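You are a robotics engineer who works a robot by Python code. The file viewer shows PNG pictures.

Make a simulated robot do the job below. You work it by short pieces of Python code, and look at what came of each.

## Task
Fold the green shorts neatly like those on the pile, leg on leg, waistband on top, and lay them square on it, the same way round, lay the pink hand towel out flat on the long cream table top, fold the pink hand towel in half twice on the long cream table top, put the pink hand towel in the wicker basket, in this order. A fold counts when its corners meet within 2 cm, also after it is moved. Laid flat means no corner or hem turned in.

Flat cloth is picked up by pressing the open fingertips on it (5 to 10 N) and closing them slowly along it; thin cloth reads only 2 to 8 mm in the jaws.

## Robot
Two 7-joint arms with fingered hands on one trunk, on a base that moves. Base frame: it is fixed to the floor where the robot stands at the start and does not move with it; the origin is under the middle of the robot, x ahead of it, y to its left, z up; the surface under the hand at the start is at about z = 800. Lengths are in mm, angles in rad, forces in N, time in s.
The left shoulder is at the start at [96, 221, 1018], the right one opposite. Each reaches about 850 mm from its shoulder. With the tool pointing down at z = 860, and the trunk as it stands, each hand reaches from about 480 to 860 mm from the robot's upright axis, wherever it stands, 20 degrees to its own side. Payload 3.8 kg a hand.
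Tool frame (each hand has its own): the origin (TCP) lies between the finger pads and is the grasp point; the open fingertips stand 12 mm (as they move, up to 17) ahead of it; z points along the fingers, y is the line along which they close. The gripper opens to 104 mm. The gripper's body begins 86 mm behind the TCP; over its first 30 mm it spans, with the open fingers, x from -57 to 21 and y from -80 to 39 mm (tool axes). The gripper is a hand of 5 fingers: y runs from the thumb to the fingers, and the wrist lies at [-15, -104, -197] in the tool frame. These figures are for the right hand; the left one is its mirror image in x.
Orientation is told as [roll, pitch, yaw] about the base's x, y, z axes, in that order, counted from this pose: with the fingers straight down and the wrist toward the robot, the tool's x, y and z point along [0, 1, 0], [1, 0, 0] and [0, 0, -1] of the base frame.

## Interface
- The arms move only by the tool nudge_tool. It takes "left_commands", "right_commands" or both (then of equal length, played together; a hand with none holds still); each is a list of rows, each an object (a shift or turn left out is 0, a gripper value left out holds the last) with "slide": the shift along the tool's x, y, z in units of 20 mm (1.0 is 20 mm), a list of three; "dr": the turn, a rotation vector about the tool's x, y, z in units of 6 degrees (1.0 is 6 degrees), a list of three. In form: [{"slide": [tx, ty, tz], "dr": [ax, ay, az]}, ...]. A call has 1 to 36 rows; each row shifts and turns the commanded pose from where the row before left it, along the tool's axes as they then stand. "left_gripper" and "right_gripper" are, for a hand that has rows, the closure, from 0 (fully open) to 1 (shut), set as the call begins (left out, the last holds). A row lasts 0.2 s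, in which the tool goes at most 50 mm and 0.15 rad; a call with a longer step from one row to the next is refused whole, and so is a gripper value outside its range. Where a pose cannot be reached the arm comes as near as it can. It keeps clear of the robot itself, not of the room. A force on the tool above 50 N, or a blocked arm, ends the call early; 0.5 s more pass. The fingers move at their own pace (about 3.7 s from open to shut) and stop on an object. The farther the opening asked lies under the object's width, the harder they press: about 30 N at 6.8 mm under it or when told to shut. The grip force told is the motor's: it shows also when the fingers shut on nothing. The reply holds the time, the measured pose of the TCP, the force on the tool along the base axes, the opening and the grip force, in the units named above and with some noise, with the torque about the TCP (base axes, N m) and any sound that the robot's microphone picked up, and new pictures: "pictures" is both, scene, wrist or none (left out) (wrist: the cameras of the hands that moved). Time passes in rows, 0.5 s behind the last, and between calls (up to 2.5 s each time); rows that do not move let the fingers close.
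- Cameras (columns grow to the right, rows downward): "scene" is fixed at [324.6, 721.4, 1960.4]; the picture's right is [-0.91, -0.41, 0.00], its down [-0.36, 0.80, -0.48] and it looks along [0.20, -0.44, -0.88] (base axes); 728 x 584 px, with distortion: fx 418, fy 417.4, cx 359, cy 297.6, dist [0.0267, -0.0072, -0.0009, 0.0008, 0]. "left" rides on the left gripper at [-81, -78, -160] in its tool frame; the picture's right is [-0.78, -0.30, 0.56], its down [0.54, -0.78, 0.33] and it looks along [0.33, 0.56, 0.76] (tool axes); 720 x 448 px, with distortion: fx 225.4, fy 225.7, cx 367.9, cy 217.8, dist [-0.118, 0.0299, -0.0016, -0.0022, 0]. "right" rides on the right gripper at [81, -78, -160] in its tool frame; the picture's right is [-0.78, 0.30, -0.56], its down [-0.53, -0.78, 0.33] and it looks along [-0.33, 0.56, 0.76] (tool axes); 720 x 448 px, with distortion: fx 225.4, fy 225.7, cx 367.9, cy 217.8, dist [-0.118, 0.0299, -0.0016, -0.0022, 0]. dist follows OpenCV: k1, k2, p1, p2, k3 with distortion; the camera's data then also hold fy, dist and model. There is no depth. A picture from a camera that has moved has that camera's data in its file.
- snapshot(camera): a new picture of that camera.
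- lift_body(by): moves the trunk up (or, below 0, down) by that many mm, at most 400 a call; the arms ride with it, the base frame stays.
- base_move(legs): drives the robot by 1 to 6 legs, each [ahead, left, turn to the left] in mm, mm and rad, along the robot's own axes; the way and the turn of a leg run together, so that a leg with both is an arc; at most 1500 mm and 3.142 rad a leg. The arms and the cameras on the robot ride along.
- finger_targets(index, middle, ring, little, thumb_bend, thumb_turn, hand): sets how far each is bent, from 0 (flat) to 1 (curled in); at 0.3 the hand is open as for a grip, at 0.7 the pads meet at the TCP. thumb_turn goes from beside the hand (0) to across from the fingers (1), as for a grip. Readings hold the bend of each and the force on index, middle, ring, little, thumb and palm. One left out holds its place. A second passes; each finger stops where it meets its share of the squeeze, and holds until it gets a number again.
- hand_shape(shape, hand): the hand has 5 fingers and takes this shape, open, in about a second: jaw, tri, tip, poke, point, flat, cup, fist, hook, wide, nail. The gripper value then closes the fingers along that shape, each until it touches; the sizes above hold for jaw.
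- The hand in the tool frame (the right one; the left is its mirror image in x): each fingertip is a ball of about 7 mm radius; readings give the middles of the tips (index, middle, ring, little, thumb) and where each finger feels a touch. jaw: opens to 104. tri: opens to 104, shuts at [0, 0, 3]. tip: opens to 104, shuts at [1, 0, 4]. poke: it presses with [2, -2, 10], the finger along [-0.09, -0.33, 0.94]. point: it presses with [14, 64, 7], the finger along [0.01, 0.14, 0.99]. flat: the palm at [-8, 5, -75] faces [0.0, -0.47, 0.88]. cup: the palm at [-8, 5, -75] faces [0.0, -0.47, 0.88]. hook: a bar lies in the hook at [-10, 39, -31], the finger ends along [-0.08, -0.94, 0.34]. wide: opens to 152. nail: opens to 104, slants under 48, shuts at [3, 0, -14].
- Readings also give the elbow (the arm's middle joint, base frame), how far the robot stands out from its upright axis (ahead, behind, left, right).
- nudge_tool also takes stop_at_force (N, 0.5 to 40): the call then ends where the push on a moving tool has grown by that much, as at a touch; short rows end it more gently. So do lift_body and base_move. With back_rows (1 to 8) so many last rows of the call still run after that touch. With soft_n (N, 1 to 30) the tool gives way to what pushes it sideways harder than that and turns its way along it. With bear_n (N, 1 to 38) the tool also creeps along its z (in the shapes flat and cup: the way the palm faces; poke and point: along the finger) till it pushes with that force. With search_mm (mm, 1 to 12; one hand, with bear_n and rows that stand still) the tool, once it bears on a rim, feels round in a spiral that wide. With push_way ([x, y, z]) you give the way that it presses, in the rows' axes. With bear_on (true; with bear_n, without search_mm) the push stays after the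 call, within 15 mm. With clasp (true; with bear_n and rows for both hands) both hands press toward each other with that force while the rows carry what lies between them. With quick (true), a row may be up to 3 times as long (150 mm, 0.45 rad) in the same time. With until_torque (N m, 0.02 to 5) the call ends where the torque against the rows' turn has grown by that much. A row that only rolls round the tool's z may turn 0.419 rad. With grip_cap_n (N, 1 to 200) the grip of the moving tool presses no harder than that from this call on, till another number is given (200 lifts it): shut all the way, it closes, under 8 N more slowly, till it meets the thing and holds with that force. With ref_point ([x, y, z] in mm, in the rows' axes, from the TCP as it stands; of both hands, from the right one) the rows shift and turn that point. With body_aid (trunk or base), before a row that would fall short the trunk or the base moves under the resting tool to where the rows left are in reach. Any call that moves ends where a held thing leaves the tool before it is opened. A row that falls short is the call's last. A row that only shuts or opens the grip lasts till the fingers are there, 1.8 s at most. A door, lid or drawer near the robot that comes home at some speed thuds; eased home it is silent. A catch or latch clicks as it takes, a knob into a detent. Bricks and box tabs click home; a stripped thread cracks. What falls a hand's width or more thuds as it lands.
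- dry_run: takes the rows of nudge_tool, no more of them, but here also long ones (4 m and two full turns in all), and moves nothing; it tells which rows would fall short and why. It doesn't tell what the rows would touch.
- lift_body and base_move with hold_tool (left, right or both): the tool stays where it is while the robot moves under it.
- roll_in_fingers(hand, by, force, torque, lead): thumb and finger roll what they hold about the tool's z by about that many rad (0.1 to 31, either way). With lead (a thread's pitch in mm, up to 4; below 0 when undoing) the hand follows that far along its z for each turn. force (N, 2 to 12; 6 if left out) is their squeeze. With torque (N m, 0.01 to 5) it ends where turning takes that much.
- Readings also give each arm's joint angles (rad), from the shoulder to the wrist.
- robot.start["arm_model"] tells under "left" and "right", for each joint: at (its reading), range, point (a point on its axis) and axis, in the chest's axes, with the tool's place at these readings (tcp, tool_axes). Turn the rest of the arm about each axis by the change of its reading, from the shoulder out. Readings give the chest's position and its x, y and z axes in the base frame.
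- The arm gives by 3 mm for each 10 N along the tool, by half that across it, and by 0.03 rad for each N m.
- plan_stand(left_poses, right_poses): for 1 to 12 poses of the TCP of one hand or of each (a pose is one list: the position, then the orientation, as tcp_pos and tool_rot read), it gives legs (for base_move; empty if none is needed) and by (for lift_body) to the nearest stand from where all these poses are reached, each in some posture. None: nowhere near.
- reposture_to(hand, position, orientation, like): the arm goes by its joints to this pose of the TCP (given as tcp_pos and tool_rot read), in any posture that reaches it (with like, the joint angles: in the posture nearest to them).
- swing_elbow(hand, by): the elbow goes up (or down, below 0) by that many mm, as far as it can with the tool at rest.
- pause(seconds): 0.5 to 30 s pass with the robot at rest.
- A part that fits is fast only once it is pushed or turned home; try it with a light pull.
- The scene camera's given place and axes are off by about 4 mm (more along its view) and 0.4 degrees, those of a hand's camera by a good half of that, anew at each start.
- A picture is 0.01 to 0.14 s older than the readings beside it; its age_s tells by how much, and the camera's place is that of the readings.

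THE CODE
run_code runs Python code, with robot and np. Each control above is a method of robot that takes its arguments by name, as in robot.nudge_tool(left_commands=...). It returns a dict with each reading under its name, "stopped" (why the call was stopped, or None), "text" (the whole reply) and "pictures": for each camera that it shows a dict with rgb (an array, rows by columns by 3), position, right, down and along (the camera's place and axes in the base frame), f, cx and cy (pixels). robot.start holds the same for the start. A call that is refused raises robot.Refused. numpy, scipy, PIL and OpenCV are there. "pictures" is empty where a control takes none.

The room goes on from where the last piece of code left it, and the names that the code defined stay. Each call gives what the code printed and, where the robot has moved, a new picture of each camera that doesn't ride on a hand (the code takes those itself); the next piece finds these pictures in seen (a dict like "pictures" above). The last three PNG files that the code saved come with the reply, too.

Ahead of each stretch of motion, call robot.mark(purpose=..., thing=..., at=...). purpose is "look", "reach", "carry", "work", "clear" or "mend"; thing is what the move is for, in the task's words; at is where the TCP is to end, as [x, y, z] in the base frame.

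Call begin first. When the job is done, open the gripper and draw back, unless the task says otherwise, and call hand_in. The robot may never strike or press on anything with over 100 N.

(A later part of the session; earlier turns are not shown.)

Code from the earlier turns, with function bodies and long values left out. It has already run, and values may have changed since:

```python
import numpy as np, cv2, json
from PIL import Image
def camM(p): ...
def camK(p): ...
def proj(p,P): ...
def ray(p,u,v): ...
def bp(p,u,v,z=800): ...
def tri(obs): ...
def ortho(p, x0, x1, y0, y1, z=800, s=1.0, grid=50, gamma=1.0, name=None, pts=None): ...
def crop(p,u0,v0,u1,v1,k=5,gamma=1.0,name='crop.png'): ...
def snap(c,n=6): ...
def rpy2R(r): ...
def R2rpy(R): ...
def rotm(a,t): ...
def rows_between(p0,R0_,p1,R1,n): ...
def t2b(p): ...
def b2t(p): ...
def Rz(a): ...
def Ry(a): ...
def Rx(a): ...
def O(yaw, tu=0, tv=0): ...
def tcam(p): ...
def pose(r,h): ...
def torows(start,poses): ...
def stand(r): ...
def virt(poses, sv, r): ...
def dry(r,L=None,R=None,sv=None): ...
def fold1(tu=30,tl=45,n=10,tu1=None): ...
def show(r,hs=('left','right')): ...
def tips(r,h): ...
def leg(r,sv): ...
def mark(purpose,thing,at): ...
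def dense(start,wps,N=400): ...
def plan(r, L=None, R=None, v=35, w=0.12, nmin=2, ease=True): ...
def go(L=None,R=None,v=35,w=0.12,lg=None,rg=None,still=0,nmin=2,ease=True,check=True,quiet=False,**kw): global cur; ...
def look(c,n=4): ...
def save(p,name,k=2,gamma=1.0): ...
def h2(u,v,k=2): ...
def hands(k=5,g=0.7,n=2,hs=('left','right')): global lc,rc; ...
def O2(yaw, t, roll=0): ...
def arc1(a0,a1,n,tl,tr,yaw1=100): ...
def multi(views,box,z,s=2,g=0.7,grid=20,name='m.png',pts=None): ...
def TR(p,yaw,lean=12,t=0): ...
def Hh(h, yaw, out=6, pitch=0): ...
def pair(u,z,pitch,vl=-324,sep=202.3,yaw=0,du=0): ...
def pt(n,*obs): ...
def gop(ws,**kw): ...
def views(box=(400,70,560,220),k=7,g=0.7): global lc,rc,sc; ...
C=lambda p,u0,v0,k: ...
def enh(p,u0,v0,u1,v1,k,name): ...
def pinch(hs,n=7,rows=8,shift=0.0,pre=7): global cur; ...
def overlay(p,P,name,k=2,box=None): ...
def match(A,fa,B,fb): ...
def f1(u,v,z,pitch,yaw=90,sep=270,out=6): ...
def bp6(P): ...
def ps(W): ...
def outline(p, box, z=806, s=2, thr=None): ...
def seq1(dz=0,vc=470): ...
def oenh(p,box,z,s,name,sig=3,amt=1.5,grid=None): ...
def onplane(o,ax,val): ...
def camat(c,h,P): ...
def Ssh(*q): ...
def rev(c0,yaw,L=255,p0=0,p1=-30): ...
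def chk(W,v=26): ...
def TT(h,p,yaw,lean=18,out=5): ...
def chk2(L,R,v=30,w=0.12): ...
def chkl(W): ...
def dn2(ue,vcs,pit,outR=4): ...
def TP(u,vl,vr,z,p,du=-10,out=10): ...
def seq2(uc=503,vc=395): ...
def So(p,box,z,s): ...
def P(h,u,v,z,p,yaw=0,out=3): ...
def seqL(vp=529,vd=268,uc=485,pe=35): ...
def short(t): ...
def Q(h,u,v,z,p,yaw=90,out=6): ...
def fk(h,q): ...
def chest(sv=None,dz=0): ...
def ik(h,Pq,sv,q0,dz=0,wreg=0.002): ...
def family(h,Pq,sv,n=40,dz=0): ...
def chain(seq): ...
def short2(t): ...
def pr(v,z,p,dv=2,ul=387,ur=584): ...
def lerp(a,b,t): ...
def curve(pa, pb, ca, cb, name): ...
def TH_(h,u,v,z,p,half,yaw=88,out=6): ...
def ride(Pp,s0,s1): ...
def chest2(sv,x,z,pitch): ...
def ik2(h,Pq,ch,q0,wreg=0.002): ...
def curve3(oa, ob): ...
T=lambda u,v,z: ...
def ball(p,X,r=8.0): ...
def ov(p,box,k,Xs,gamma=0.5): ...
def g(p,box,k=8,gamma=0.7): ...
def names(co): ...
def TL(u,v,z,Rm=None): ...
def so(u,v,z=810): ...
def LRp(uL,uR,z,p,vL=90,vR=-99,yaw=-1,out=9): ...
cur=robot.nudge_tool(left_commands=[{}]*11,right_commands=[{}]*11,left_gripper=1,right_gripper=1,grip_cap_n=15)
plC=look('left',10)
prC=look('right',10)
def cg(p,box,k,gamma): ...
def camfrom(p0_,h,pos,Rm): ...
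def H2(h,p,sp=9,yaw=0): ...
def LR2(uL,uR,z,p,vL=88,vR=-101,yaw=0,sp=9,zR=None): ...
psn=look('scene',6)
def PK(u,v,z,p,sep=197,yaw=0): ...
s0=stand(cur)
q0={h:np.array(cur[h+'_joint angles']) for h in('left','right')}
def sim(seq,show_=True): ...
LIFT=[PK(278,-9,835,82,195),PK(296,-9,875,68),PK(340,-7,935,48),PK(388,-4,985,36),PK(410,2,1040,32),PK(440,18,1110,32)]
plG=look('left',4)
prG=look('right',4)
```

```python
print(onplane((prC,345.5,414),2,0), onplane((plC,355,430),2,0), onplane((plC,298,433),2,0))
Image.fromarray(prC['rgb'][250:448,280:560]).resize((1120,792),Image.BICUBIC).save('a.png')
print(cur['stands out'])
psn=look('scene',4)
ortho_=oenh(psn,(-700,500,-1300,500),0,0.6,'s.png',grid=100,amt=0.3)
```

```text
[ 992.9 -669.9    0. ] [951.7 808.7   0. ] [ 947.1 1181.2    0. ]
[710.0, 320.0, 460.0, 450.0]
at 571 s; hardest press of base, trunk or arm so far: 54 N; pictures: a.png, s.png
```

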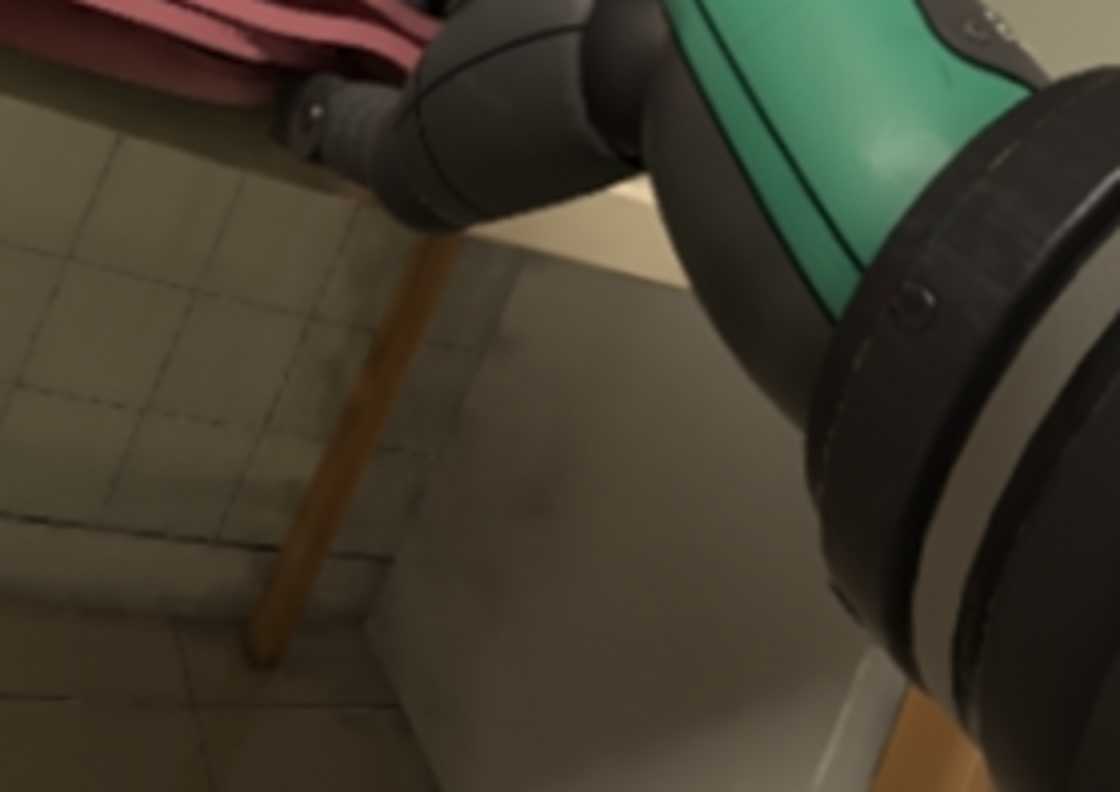

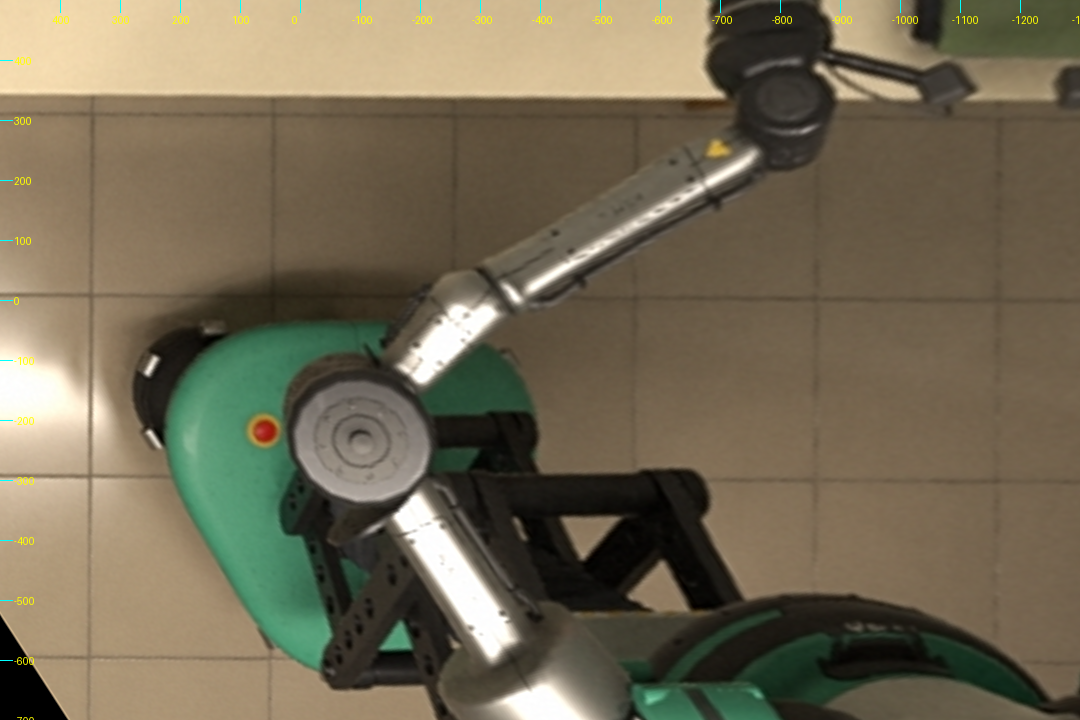

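```python
lg_=leg(cur,(33,-428,0)); print(lg_)
mark('carry','pink hand towel',[713,-341,1109])
cur=robot.base_move(legs=[lg_])
show(cur)
for h in('left','right'): print(cur[h+'_fingertips'])
plG=look('left',4); prG=look('right',4); psn=look('scene',6)
Image.fromarray(plG['rgb']).resize((1440,896),Image.BICUBIC).save('l.png'); Image.fromarray(prG['rgb']).resize((1440,896),Image.BICUBIC).save('r.png')
crop(psn,320,20,560,260,k=4,name='s.png')
```

```text
[268.50273137535, -449.2279167098512, -0.017734992541526495]
t 574.5 stopped None stand [  38.8 -431.8   -0.2] chest z 1189.3
  left p [ 715.7 -344.7 1109. ] z [ 0.52 -0.17 -0.84] y [ 0.85 -0.01  0.53] F [-0.   0.2 -1.1] w 0.0 g 10.4 ff [0.0, 0.0, 0.1, 0.0, 0.0, 0.0] elb [ 317.  -53. 1135.]
  right p [ 713.3 -545.  1108.4] z [ 0.52  0.15 -0.84] y [ 0.85 -0.01  0.53] F [ 0.1  0.9 -0.6] w 0.0 g 10.2 ff [0.0, 0.1, 0.0, 0.0, 0.0, 0.0] elb [ 308. -805. 1090.]
  > hardest press of base, trunk or arm so far: 54 N
  > stops so far: 1
[[-8.3, 1.8, 4.3], [11.3, 2.0, 5.0], [27.6, -0.2, 1.1], [43.1, 1.8, -12.6], [-0.4, -20.2, 5.0]]
[[6.5, 6.1, 5.2], [-10.6, 4.1, 5.8], [-27.8, -0.4, 0.7], [-42.3, 2.0, -11.7], [0.3, -16.8, 5.7]]
at 577 s; hardest press of base, trunk or arm so far: 54 N; pictures: scene, l.png, r.png, s.png
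```

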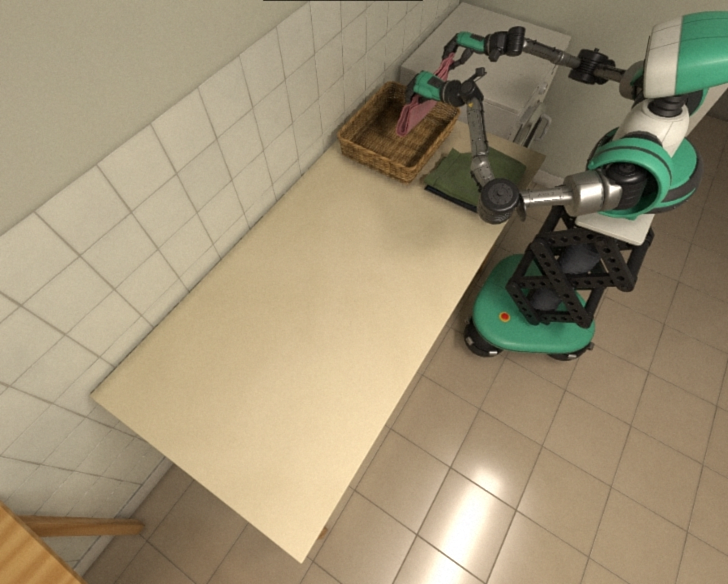

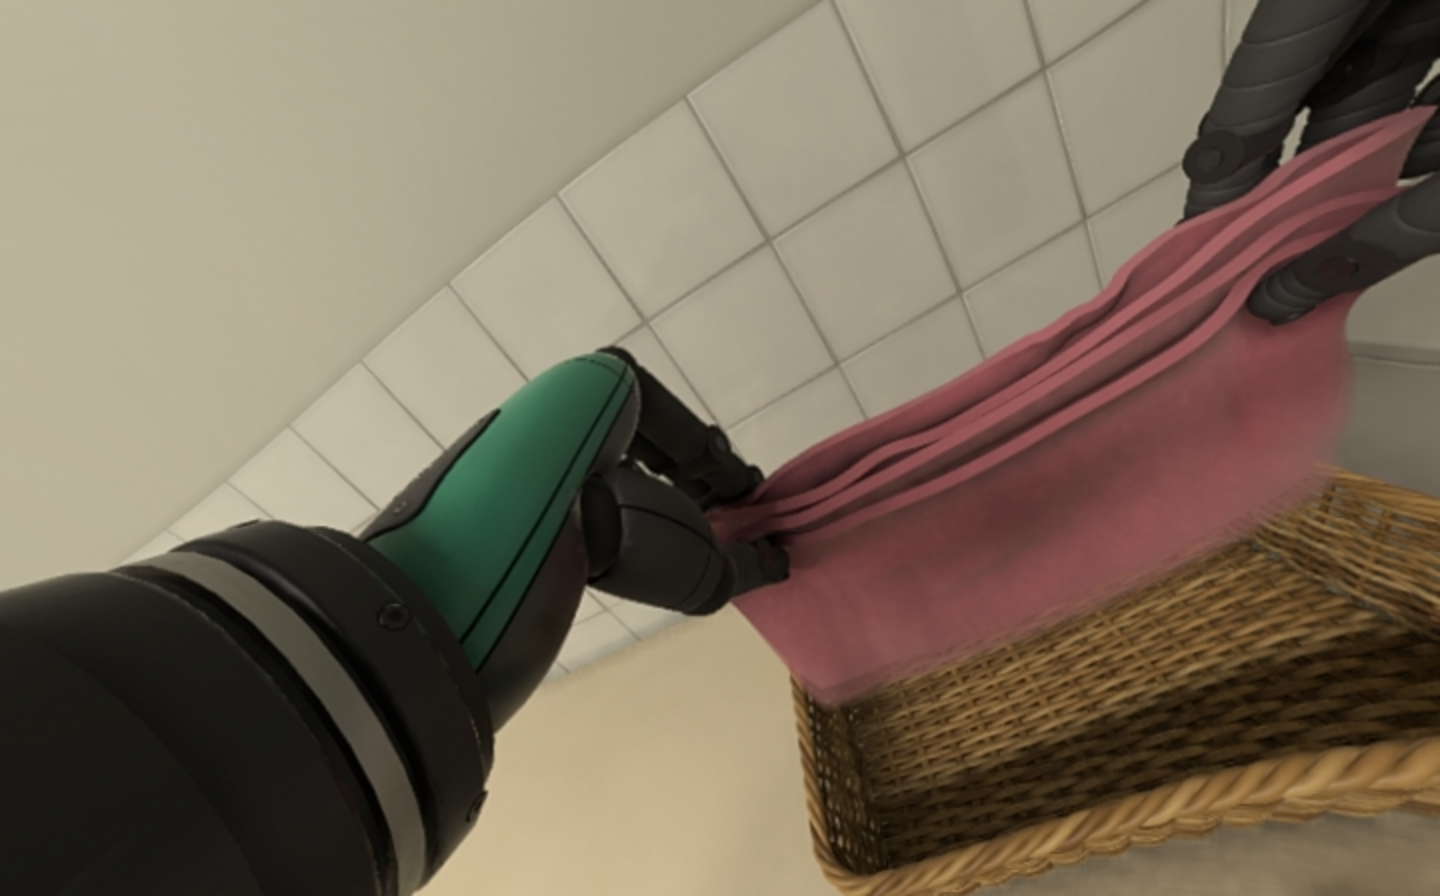

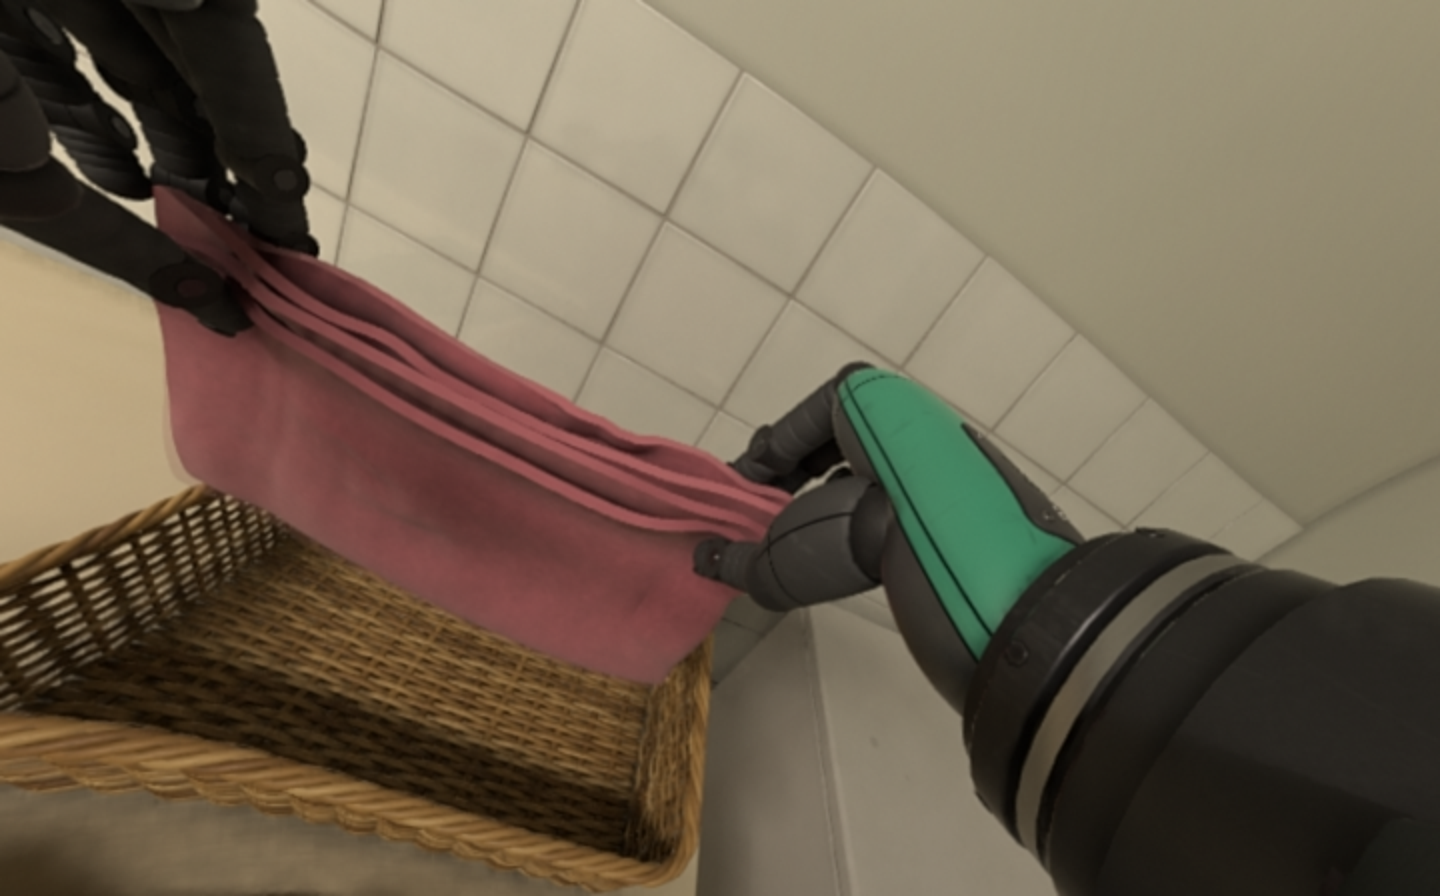

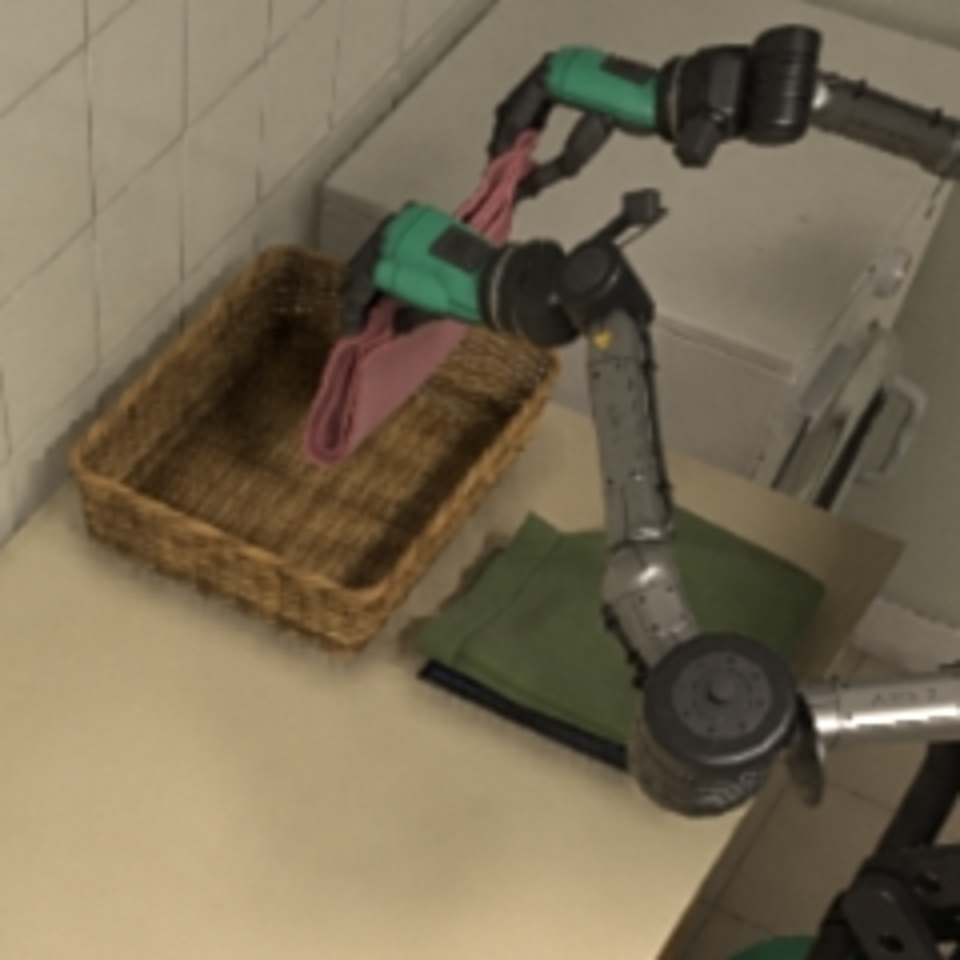

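```python
plG=look('left',3); prG=look('right',3)
L2=lambda x,y:(plG,x/2-.25,y/2-.25); R2=lambda x,y:(prG,x/2-.25,y/2-.25); S4=C(psn,320,20,4)
pt('fold left',L2(826,705),R2(186,478)); pt('fold left s',L2(826,705),R2(186,478),S4(325,462)); pt('fold right',L2(1325,470),R2(658,683))
A_=np.hstack([oenh(plG,(600,1000,-680,-220),903,1.5,None,grid=20,amt=0.3),oenh(prG,(600,1000,-680,-220),903,1.5,None,grid=20,amt=0.3)])
B_=np.hstack([oenh(plG,(600,1000,-680,-220),810,1.5,None,grid=20,amt=0.3),oenh(prG,(600,1000,-680,-220),810,1.5,None,grid=20,amt=0.3)])
Image.fromarray(np.vstack([A_,B_])).save('a.png')
```

```text
fold left [ 702.2 -323.8  994.6] [5.6 5.6]
fold left s [ 721.2 -310.9  971.7] [10.   5.   6.2]
fold right [ 685.4 -556.9 1021.4] [2.7 2.7]
at 577 s; hardest press of base, trunk or arm so far: 54 N; pictures: a.png
```

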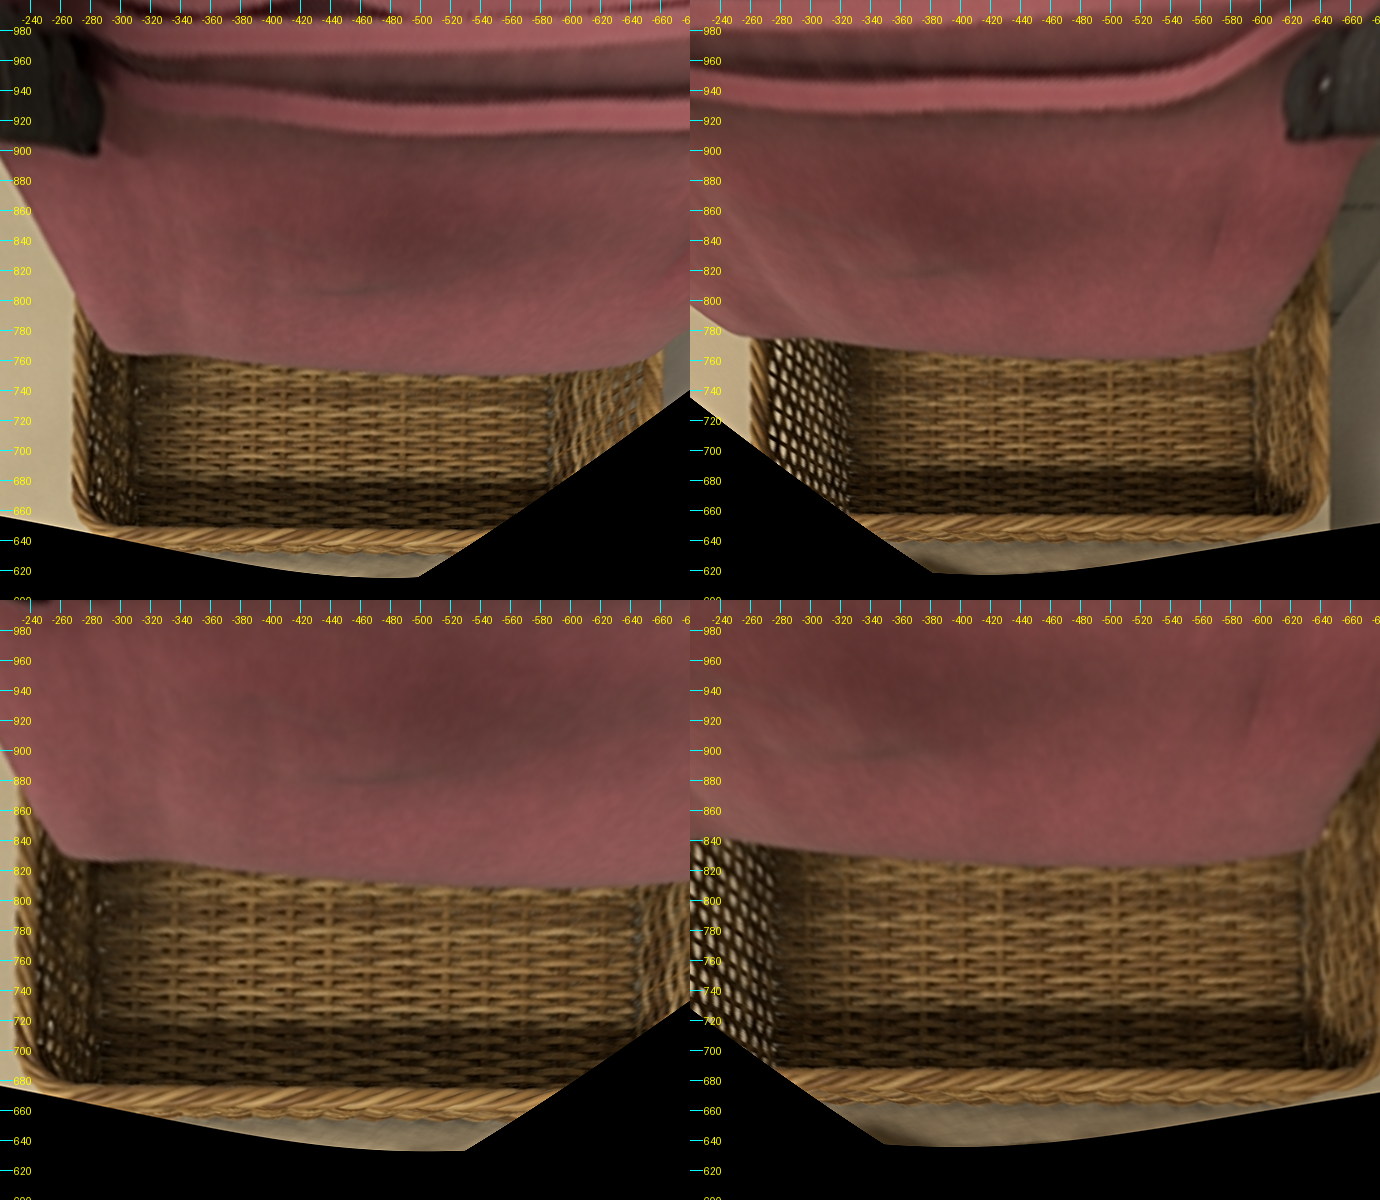

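```python
for v_ in (-303,-313): print(onplane(S4(325,464),1,v_))
mark('carry','pink hand towel',[716,-345,1022])
cur=robot.lift_body(by=-85)
show(cur)
vm=-456; sp_=196
LAND=[PK(790,-452,1012,32,sp_),PK(870,vm,1000,32,sp_),PK(903,vm,982,32,sp_)]
LAND2=[PK(903,vm,960,32,sp_),PK(885,vm,935,32,sp_),PK(850,vm,895,30,sp_),PK(812,vm,865,25,sp_),PK(790,vm,850,20,sp_)]
print(chk(LAND+LAND2,16))
```

```text
[ 723.2 -303.   978.8]
[ 728.  -313.   969.6]
t 578.4 stopped None stand [  38.8 -431.8   -0.2] chest z 1100.0
  left p [ 714.1 -344.5 1026.6] z [ 0.52 -0.17 -0.83] y [ 0.84 -0.02  0.53] F [ 0.4  0.1 -0.5] w 0.0 g 10.2 ff [0.0, 0.1, 0.0, 0.0, 0.0, 0.1] elb [ 333. -107.  941.]
  right p [ 711.1 -543.9 1026. ] z [ 0.52  0.15 -0.84] y [ 0.85 -0.01  0.53] F [-0.2  0.5 -0.6] w 0.0 g 9.8 ff [0.0, 0.0, 0.1, 0.0, 0.0, 0.1] elb [ 326. -750.  925.]
  > hardest press of base, trunk or arm so far: 54 N
  > stops so far: 1
every row is in reach
at 579 s; hardest press of base, trunk or arm so far: 54 N; pictures: scene
```

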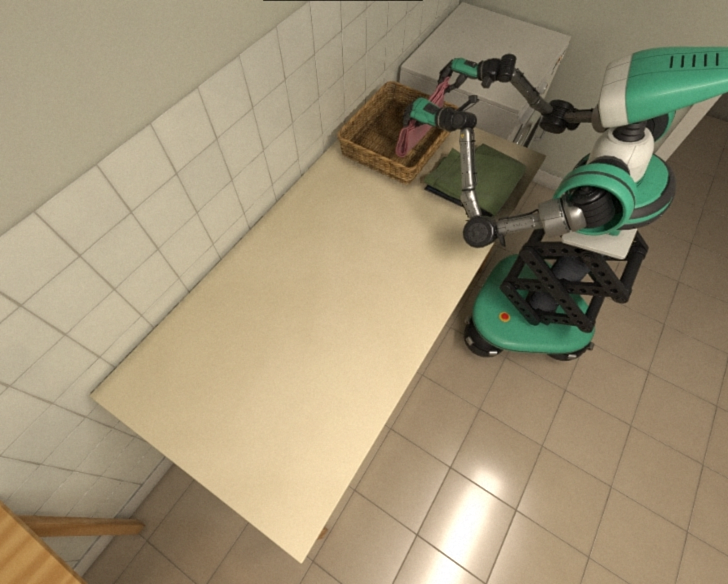

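```python
mark('carry','pink hand towel',[714,-345,1026])
cur=robot.swing_elbow(hand='right',by=130)
cur=robot.swing_elbow(hand='left',by=120)
show(cur)
q0={h:np.array(cur[h+'_joint angles']) for h in('left','right')}; print(q0, cur['chest position'],cur['chest axes'])
sv=stand(cur)
for x_ in sim([(w_,sv,1100) for w_ in [PK(713,-444,1026,32,sp_)]+LAND+LAND2+[PK(770,vm,930,15,sp_)]]): print(x_)
W=LAND+LAND2
print(chk(W,16))
pl_x=plan(cur,[w[0] for w in W],[w[1] for w in W],16,0.12,2,True)
print(robot.dry_run(**{h+'_commands':torows(pose(cur,h),pl_x[h]) for h in pl_x})['text'])
```

```text
t 582.5 stopped None stand [  38.7 -431.9   -0.2] chest z 1100.0
  left p [ 715.5 -344.2 1024.1] z [ 0.52 -0.17 -0.84] y [ 0.85 -0.01  0.53] F [ 0.2  0.1 -0.8] w 0.0 g 9.7 ff [0.0, 0.0, 0.0, 0.0, 0.1, 0.0] elb [ 337.  -33. 1064.]
  right p [ 712.8 -543.8 1024.1] z [ 0.52  0.15 -0.84] y [ 0.85 -0.01  0.53] F [-0.3  0.4 -0.4] w 0.0 g 9.7 ff [0.0, 0.0, 0.0, 0.0, 0.0, 0.0] elb [ 328. -840. 1050.]
  > hardest press of base, trunk or arm so far: 54 N
  > stops so far: 1
{'left': array([ 1.618,  0.747, -1.265,  1.81 ,  0.504, -1.042,  1.21 ]), 'right': array([ 1.539,  0.782, -1.171,  1.838,  0.494, -1.073,  1.161])} [2.6, -438.0, 1100.0] [[0.9683, -0.1416, -0.2056], [0.1447, 0.9895, 0.0001], [0.2035, -0.0298, 0.9786]]
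[np.float64(0.0), np.float64(1.85), array([ 344.,  -33., 1063.]), np.float64(0.0), np.float64(1.86), array([ 331., -842., 1049.])]
[np.float64(0.0), np.float64(1.48), array([ 372.,  -78., 1062.]), np.float64(0.0), np.float64(1.5), array([ 357., -807., 1049.])]
[np.float64(0.0), np.float64(0.97), array([ 397., -146., 1070.]), np.float64(0.0), np.float64(1.0), array([ 387., -744., 1060.])]
[np.float64(0.0), np.float64(0.62), array([ 405., -197., 1073.]), np.float64(0.0), np.float64(0.67), array([ 399., -698., 1065.])]
[np.float64(0.0), np.float64(0.61), array([ 404., -197., 1063.]), np.float64(0.0), np.float64(0.67), array([ 398., -697., 1056.])]
[np.float64(0.0), np.float64(0.81), array([ 398., -168., 1043.]), np.float64(0.0), np.float64(0.85), array([ 389., -723., 1034.])]
[np.float64(0.0), np.float64(1.05), array([ 386., -135., 1017.]), np.float64(0.0), np.float64(1.08), array([ 372., -754., 1007.])]
[np.float64(0.0), np.float64(1.22), array([ 375., -112., 1006.]), np.float64(0.0), np.float64(1.25), array([ 358., -777.,  996.])]
[np.float64(0.0), np.float64(1.28), array([ 371., -104., 1005.]), np.float64(0.0), np.float64(1.31), array([ 354., -785.,  995.])]
[np.float64(0.0), np.float64(1.37), array([ 377.,  -95., 1042.]), np.float64(0.0), np.float64(1.4), array([ 360., -794., 1031.])]
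every row is in reach
every row is in reach
left fingertips at the last pose, as now bent (base frame): [[731.0, -479.0, 849.0], [735.0, -461.0, 845.0], [735.0, -443.0, 846.0], [736.0, -426.0, 856.0], [712.0, -468.0, 839.0]]
right fingertips at the last pose, as now bent (base frame): [[710.0, -656.0, 849.0], [707.0, -673.0, 846.0], [700.0, -690.0, 845.0], [696.0, -706.0, 856.0], [688.0, -660.0, 840.0]]
at 584 s; hardest press of base, trunk or arm so far: 54 N; pictures: scene
```

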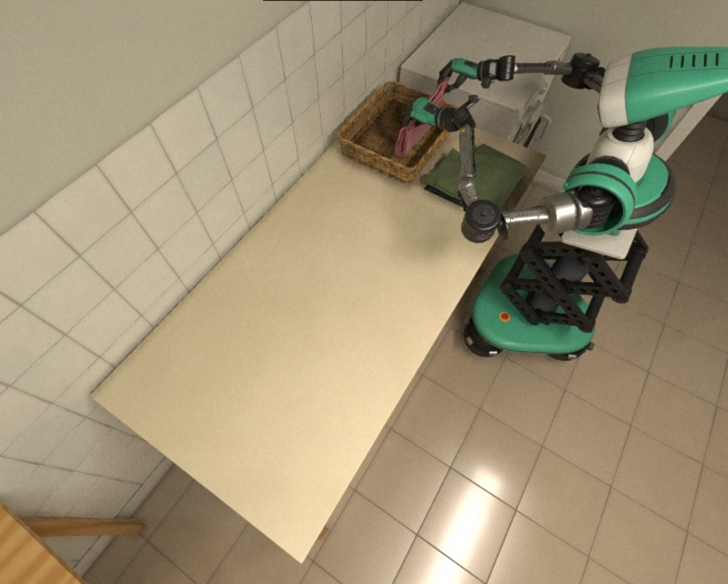

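```python
LAND=[PK(790,-452,1012,32,sp_),PK(868,vm,998,32,sp_),PK(902,vm,975,32,sp_),PK(906,vm,958,32,sp_)]
print(chk(LAND,14))
mark('carry','pink hand towel',LAND[-1][0][0])
go(L=[w[0] for w in LAND],R=[w[1] for w in LAND],v=13,w=0.08,still=3)
plH=look('left',3); prH=look('right',3); psn=look('scene',4)
Image.fromarray(plH['rgb']).resize((1440,896),Image.BICUBIC).save('l.png'); Image.fromarray(prH['rgb']).resize((1440,896),Image.BICUBIC).save('r.png')
crop(psn,320,20,560,260,k=4,name='s.png')
```

```text
every row is in reach
t 588.8 stopped None stand [  38.7 -431.9   -0.2] chest z 1100.9
  left p [ 906.4 -358.8  958.4] z [ 0.52 -0.16 -0.84] y [0.85 0.   0.53] F [-0.   0.7 -0.8] w 0.0 g 10.1 ff [0.0, 0.0, 0.0, 0.0, 0.0, 0.1] elb [ 397. -231. 1071.]
  right p [ 906.2 -554.6  958.2] z [ 0.53  0.16 -0.83] y [ 0.85 -0.    0.53] F [-0.3 -0.  -0.3] w 0.0 g 10.5 ff [0.0, 0.0, 0.0, 0.0, 0.0, 0.0] elb [ 395. -680. 1062.]
  > left_mean force: [0.23, 0.56, -0.9]
  > right_mean force: [-0.26, 0.18, -0.27]
  > left joints allow a turn about the tool's z of: [0.0, -0.349]
  > right joints allow a turn about the tool's z of: [0.524, 0.0]
  > hardest press of base, trunk or arm so far: 54 N
  > stops so far: 1
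at 589 s; hardest press of base, trunk or arm so far: 54 N; pictures: scene, l.png, r.png, s.png
```

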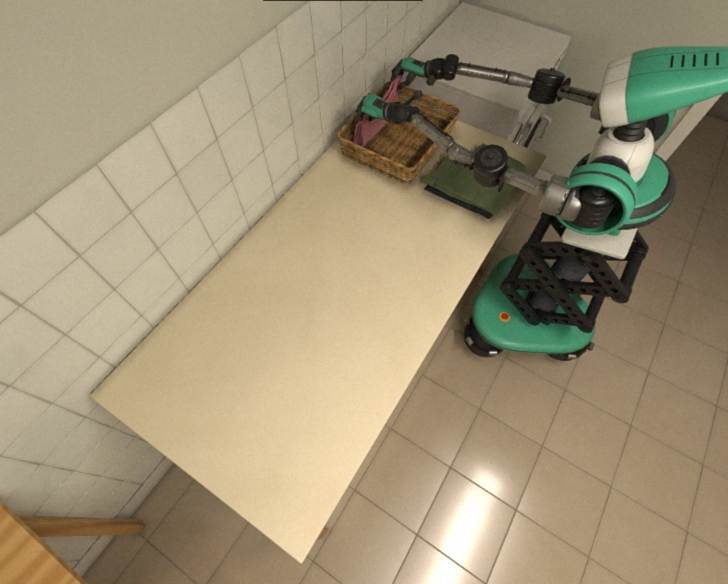

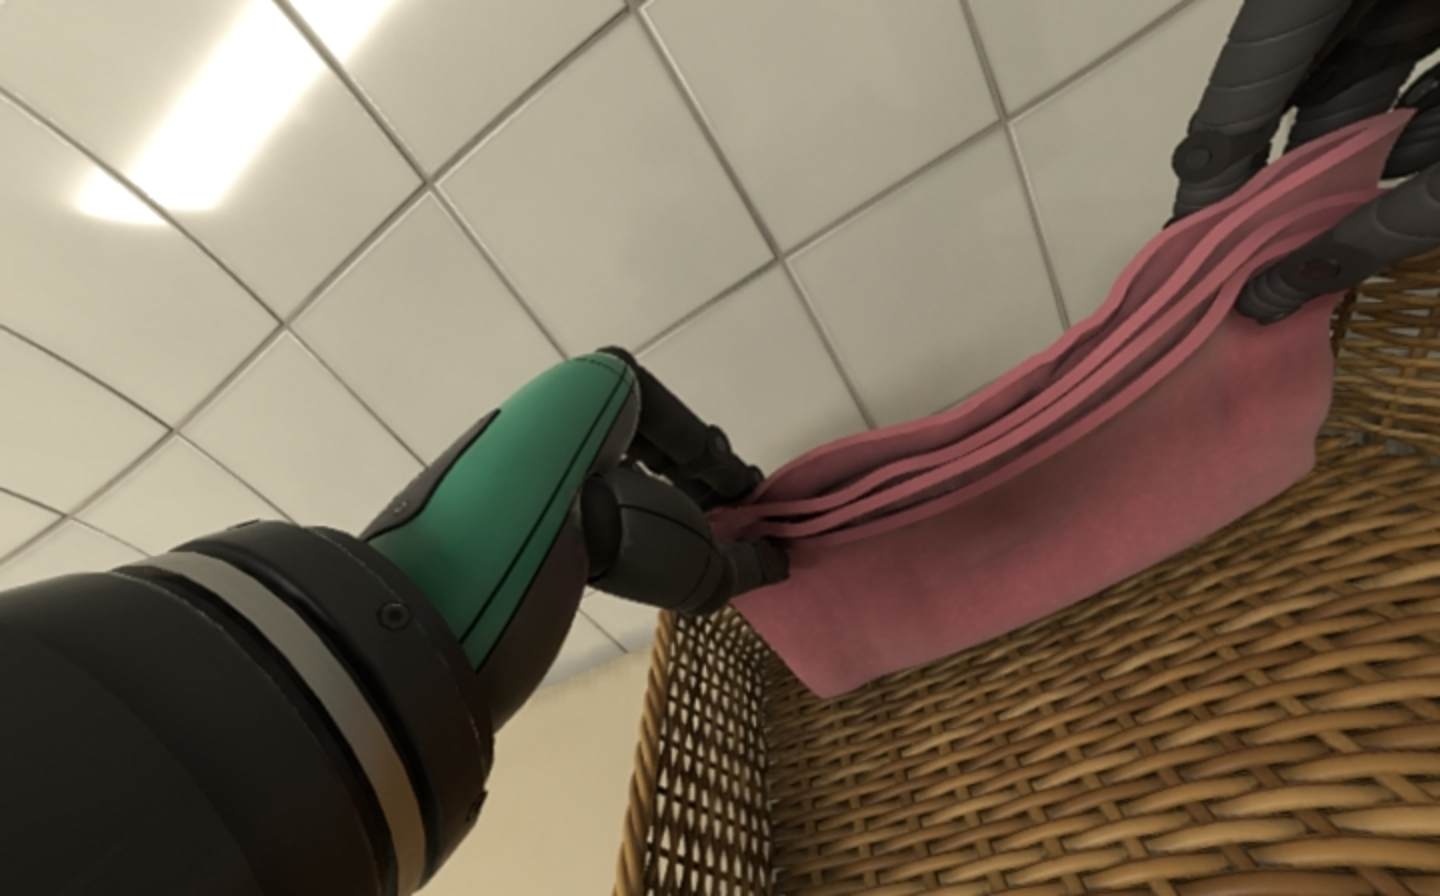

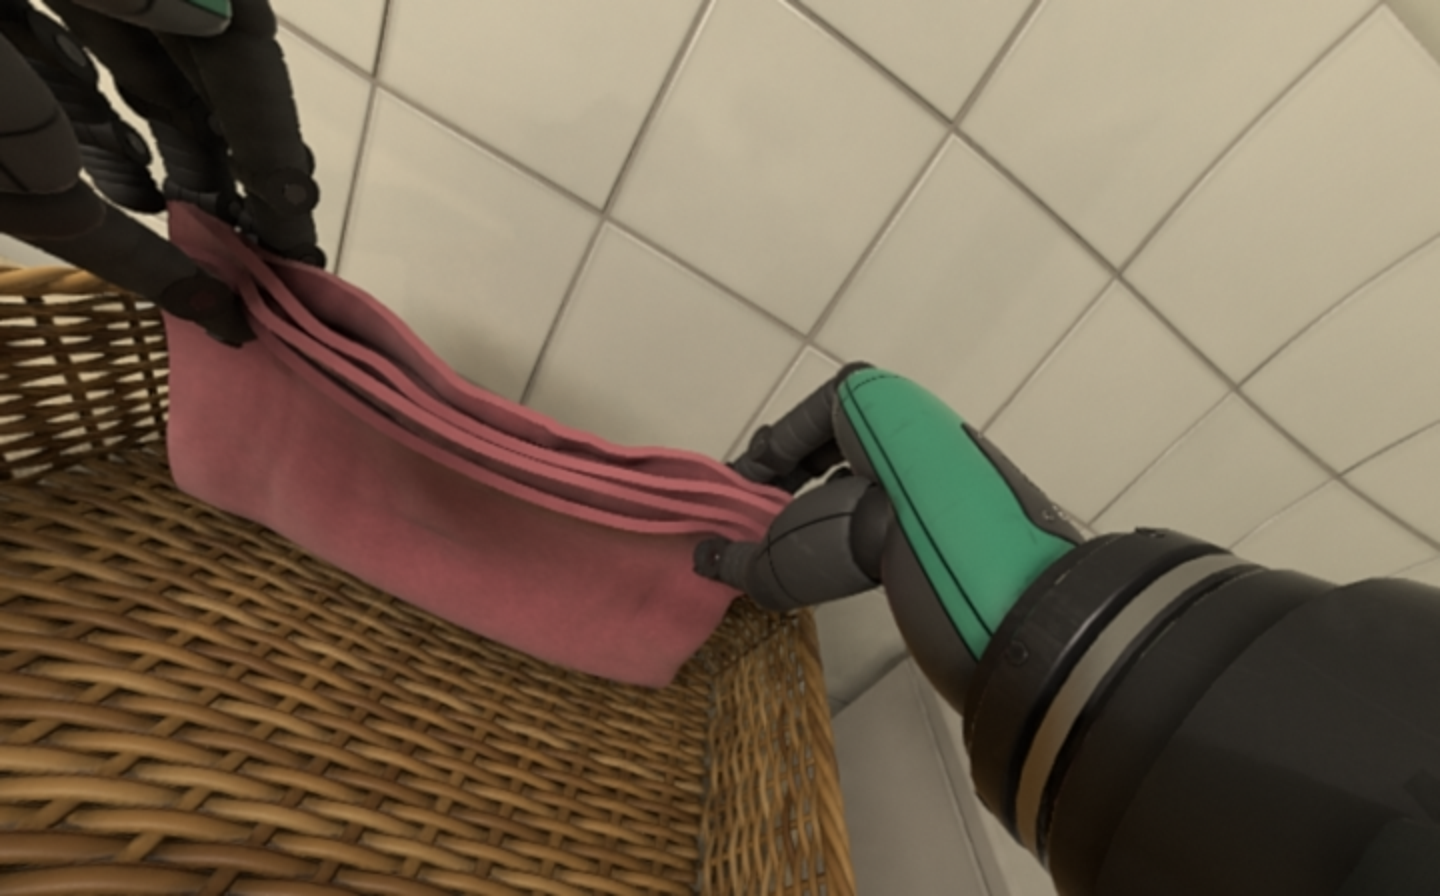

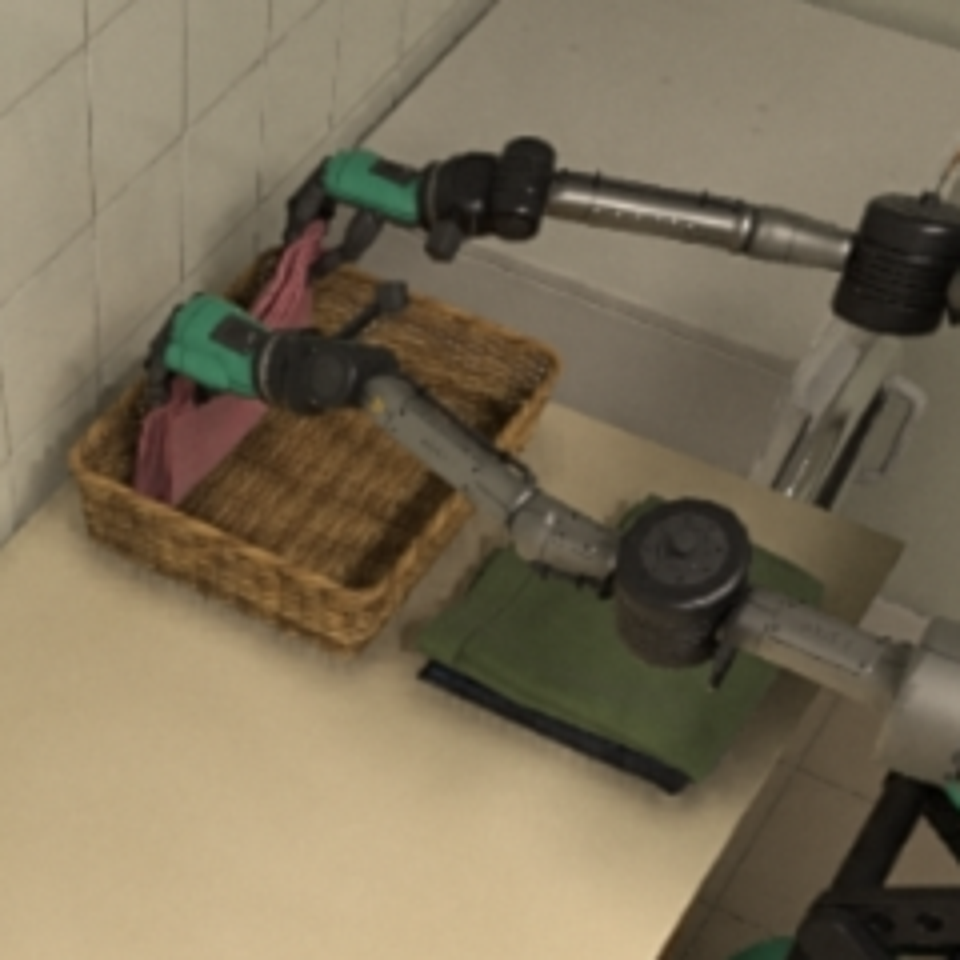

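```python
sp_=199.5
W=[PK(902,vm,947,32,sp_),PK(886,vm,936,32,sp_),PK(860,vm,914,32,sp_),PK(834,vm,888,30,sp_)]
print(chk(W,8))
mark('carry','pink hand towel',W[-1][0][0])
go(L=[w[0] for w in W],R=[w[1] for w in W],v=7,w=0.05,still=1)
plH=look('left',3); prH=look('right',3); psn=look('scene',4)
Image.fromarray(plH['rgb']).resize((1440,896),Image.BICUBIC).save('l.png'); Image.fromarray(prH['rgb']).resize((1440,896),Image.BICUBIC).save('r.png')
crop(psn,325,60,485,200,k=6,name='s.png')
```

```text
every row is in reach
t 592.6 stopped None stand [  38.7 -431.9   -0.2] chest z 1099.8
  left p [ 834.  -355.7  887.5] z [ 0.49 -0.15 -0.86] y [ 0.87 -0.    0.5 ] F [ 0.4  0.3 -0.5] w 0.0 g 9.8 ff [0.1, 0.0, 0.0, 0.0, 0.0, 0.0] elb [ 374. -126. 1014.]
  right p [ 833.5 -555.3  888.4] z [ 0.49  0.16 -0.86] y [ 0.87 -0.    0.5 ] F [-0.4  0.5  0.1] w 0.0 g 10.1 ff [0.0, 0.0, 0.1, 0.1, 0.1, 0.0] elb [ 362. -767. 1007.]
  > left joints allow a turn about the tool's z of: [0.349, -1.222]
  > right joints allow a turn about the tool's z of: [1.396, -0.349]
  > hardest press of base, trunk or arm so far: 54 N
  > stops so far: 1
at 593 s; hardest press of base, trunk or arm so far: 54 N; pictures: scene, l.png, r.png, s.png
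```

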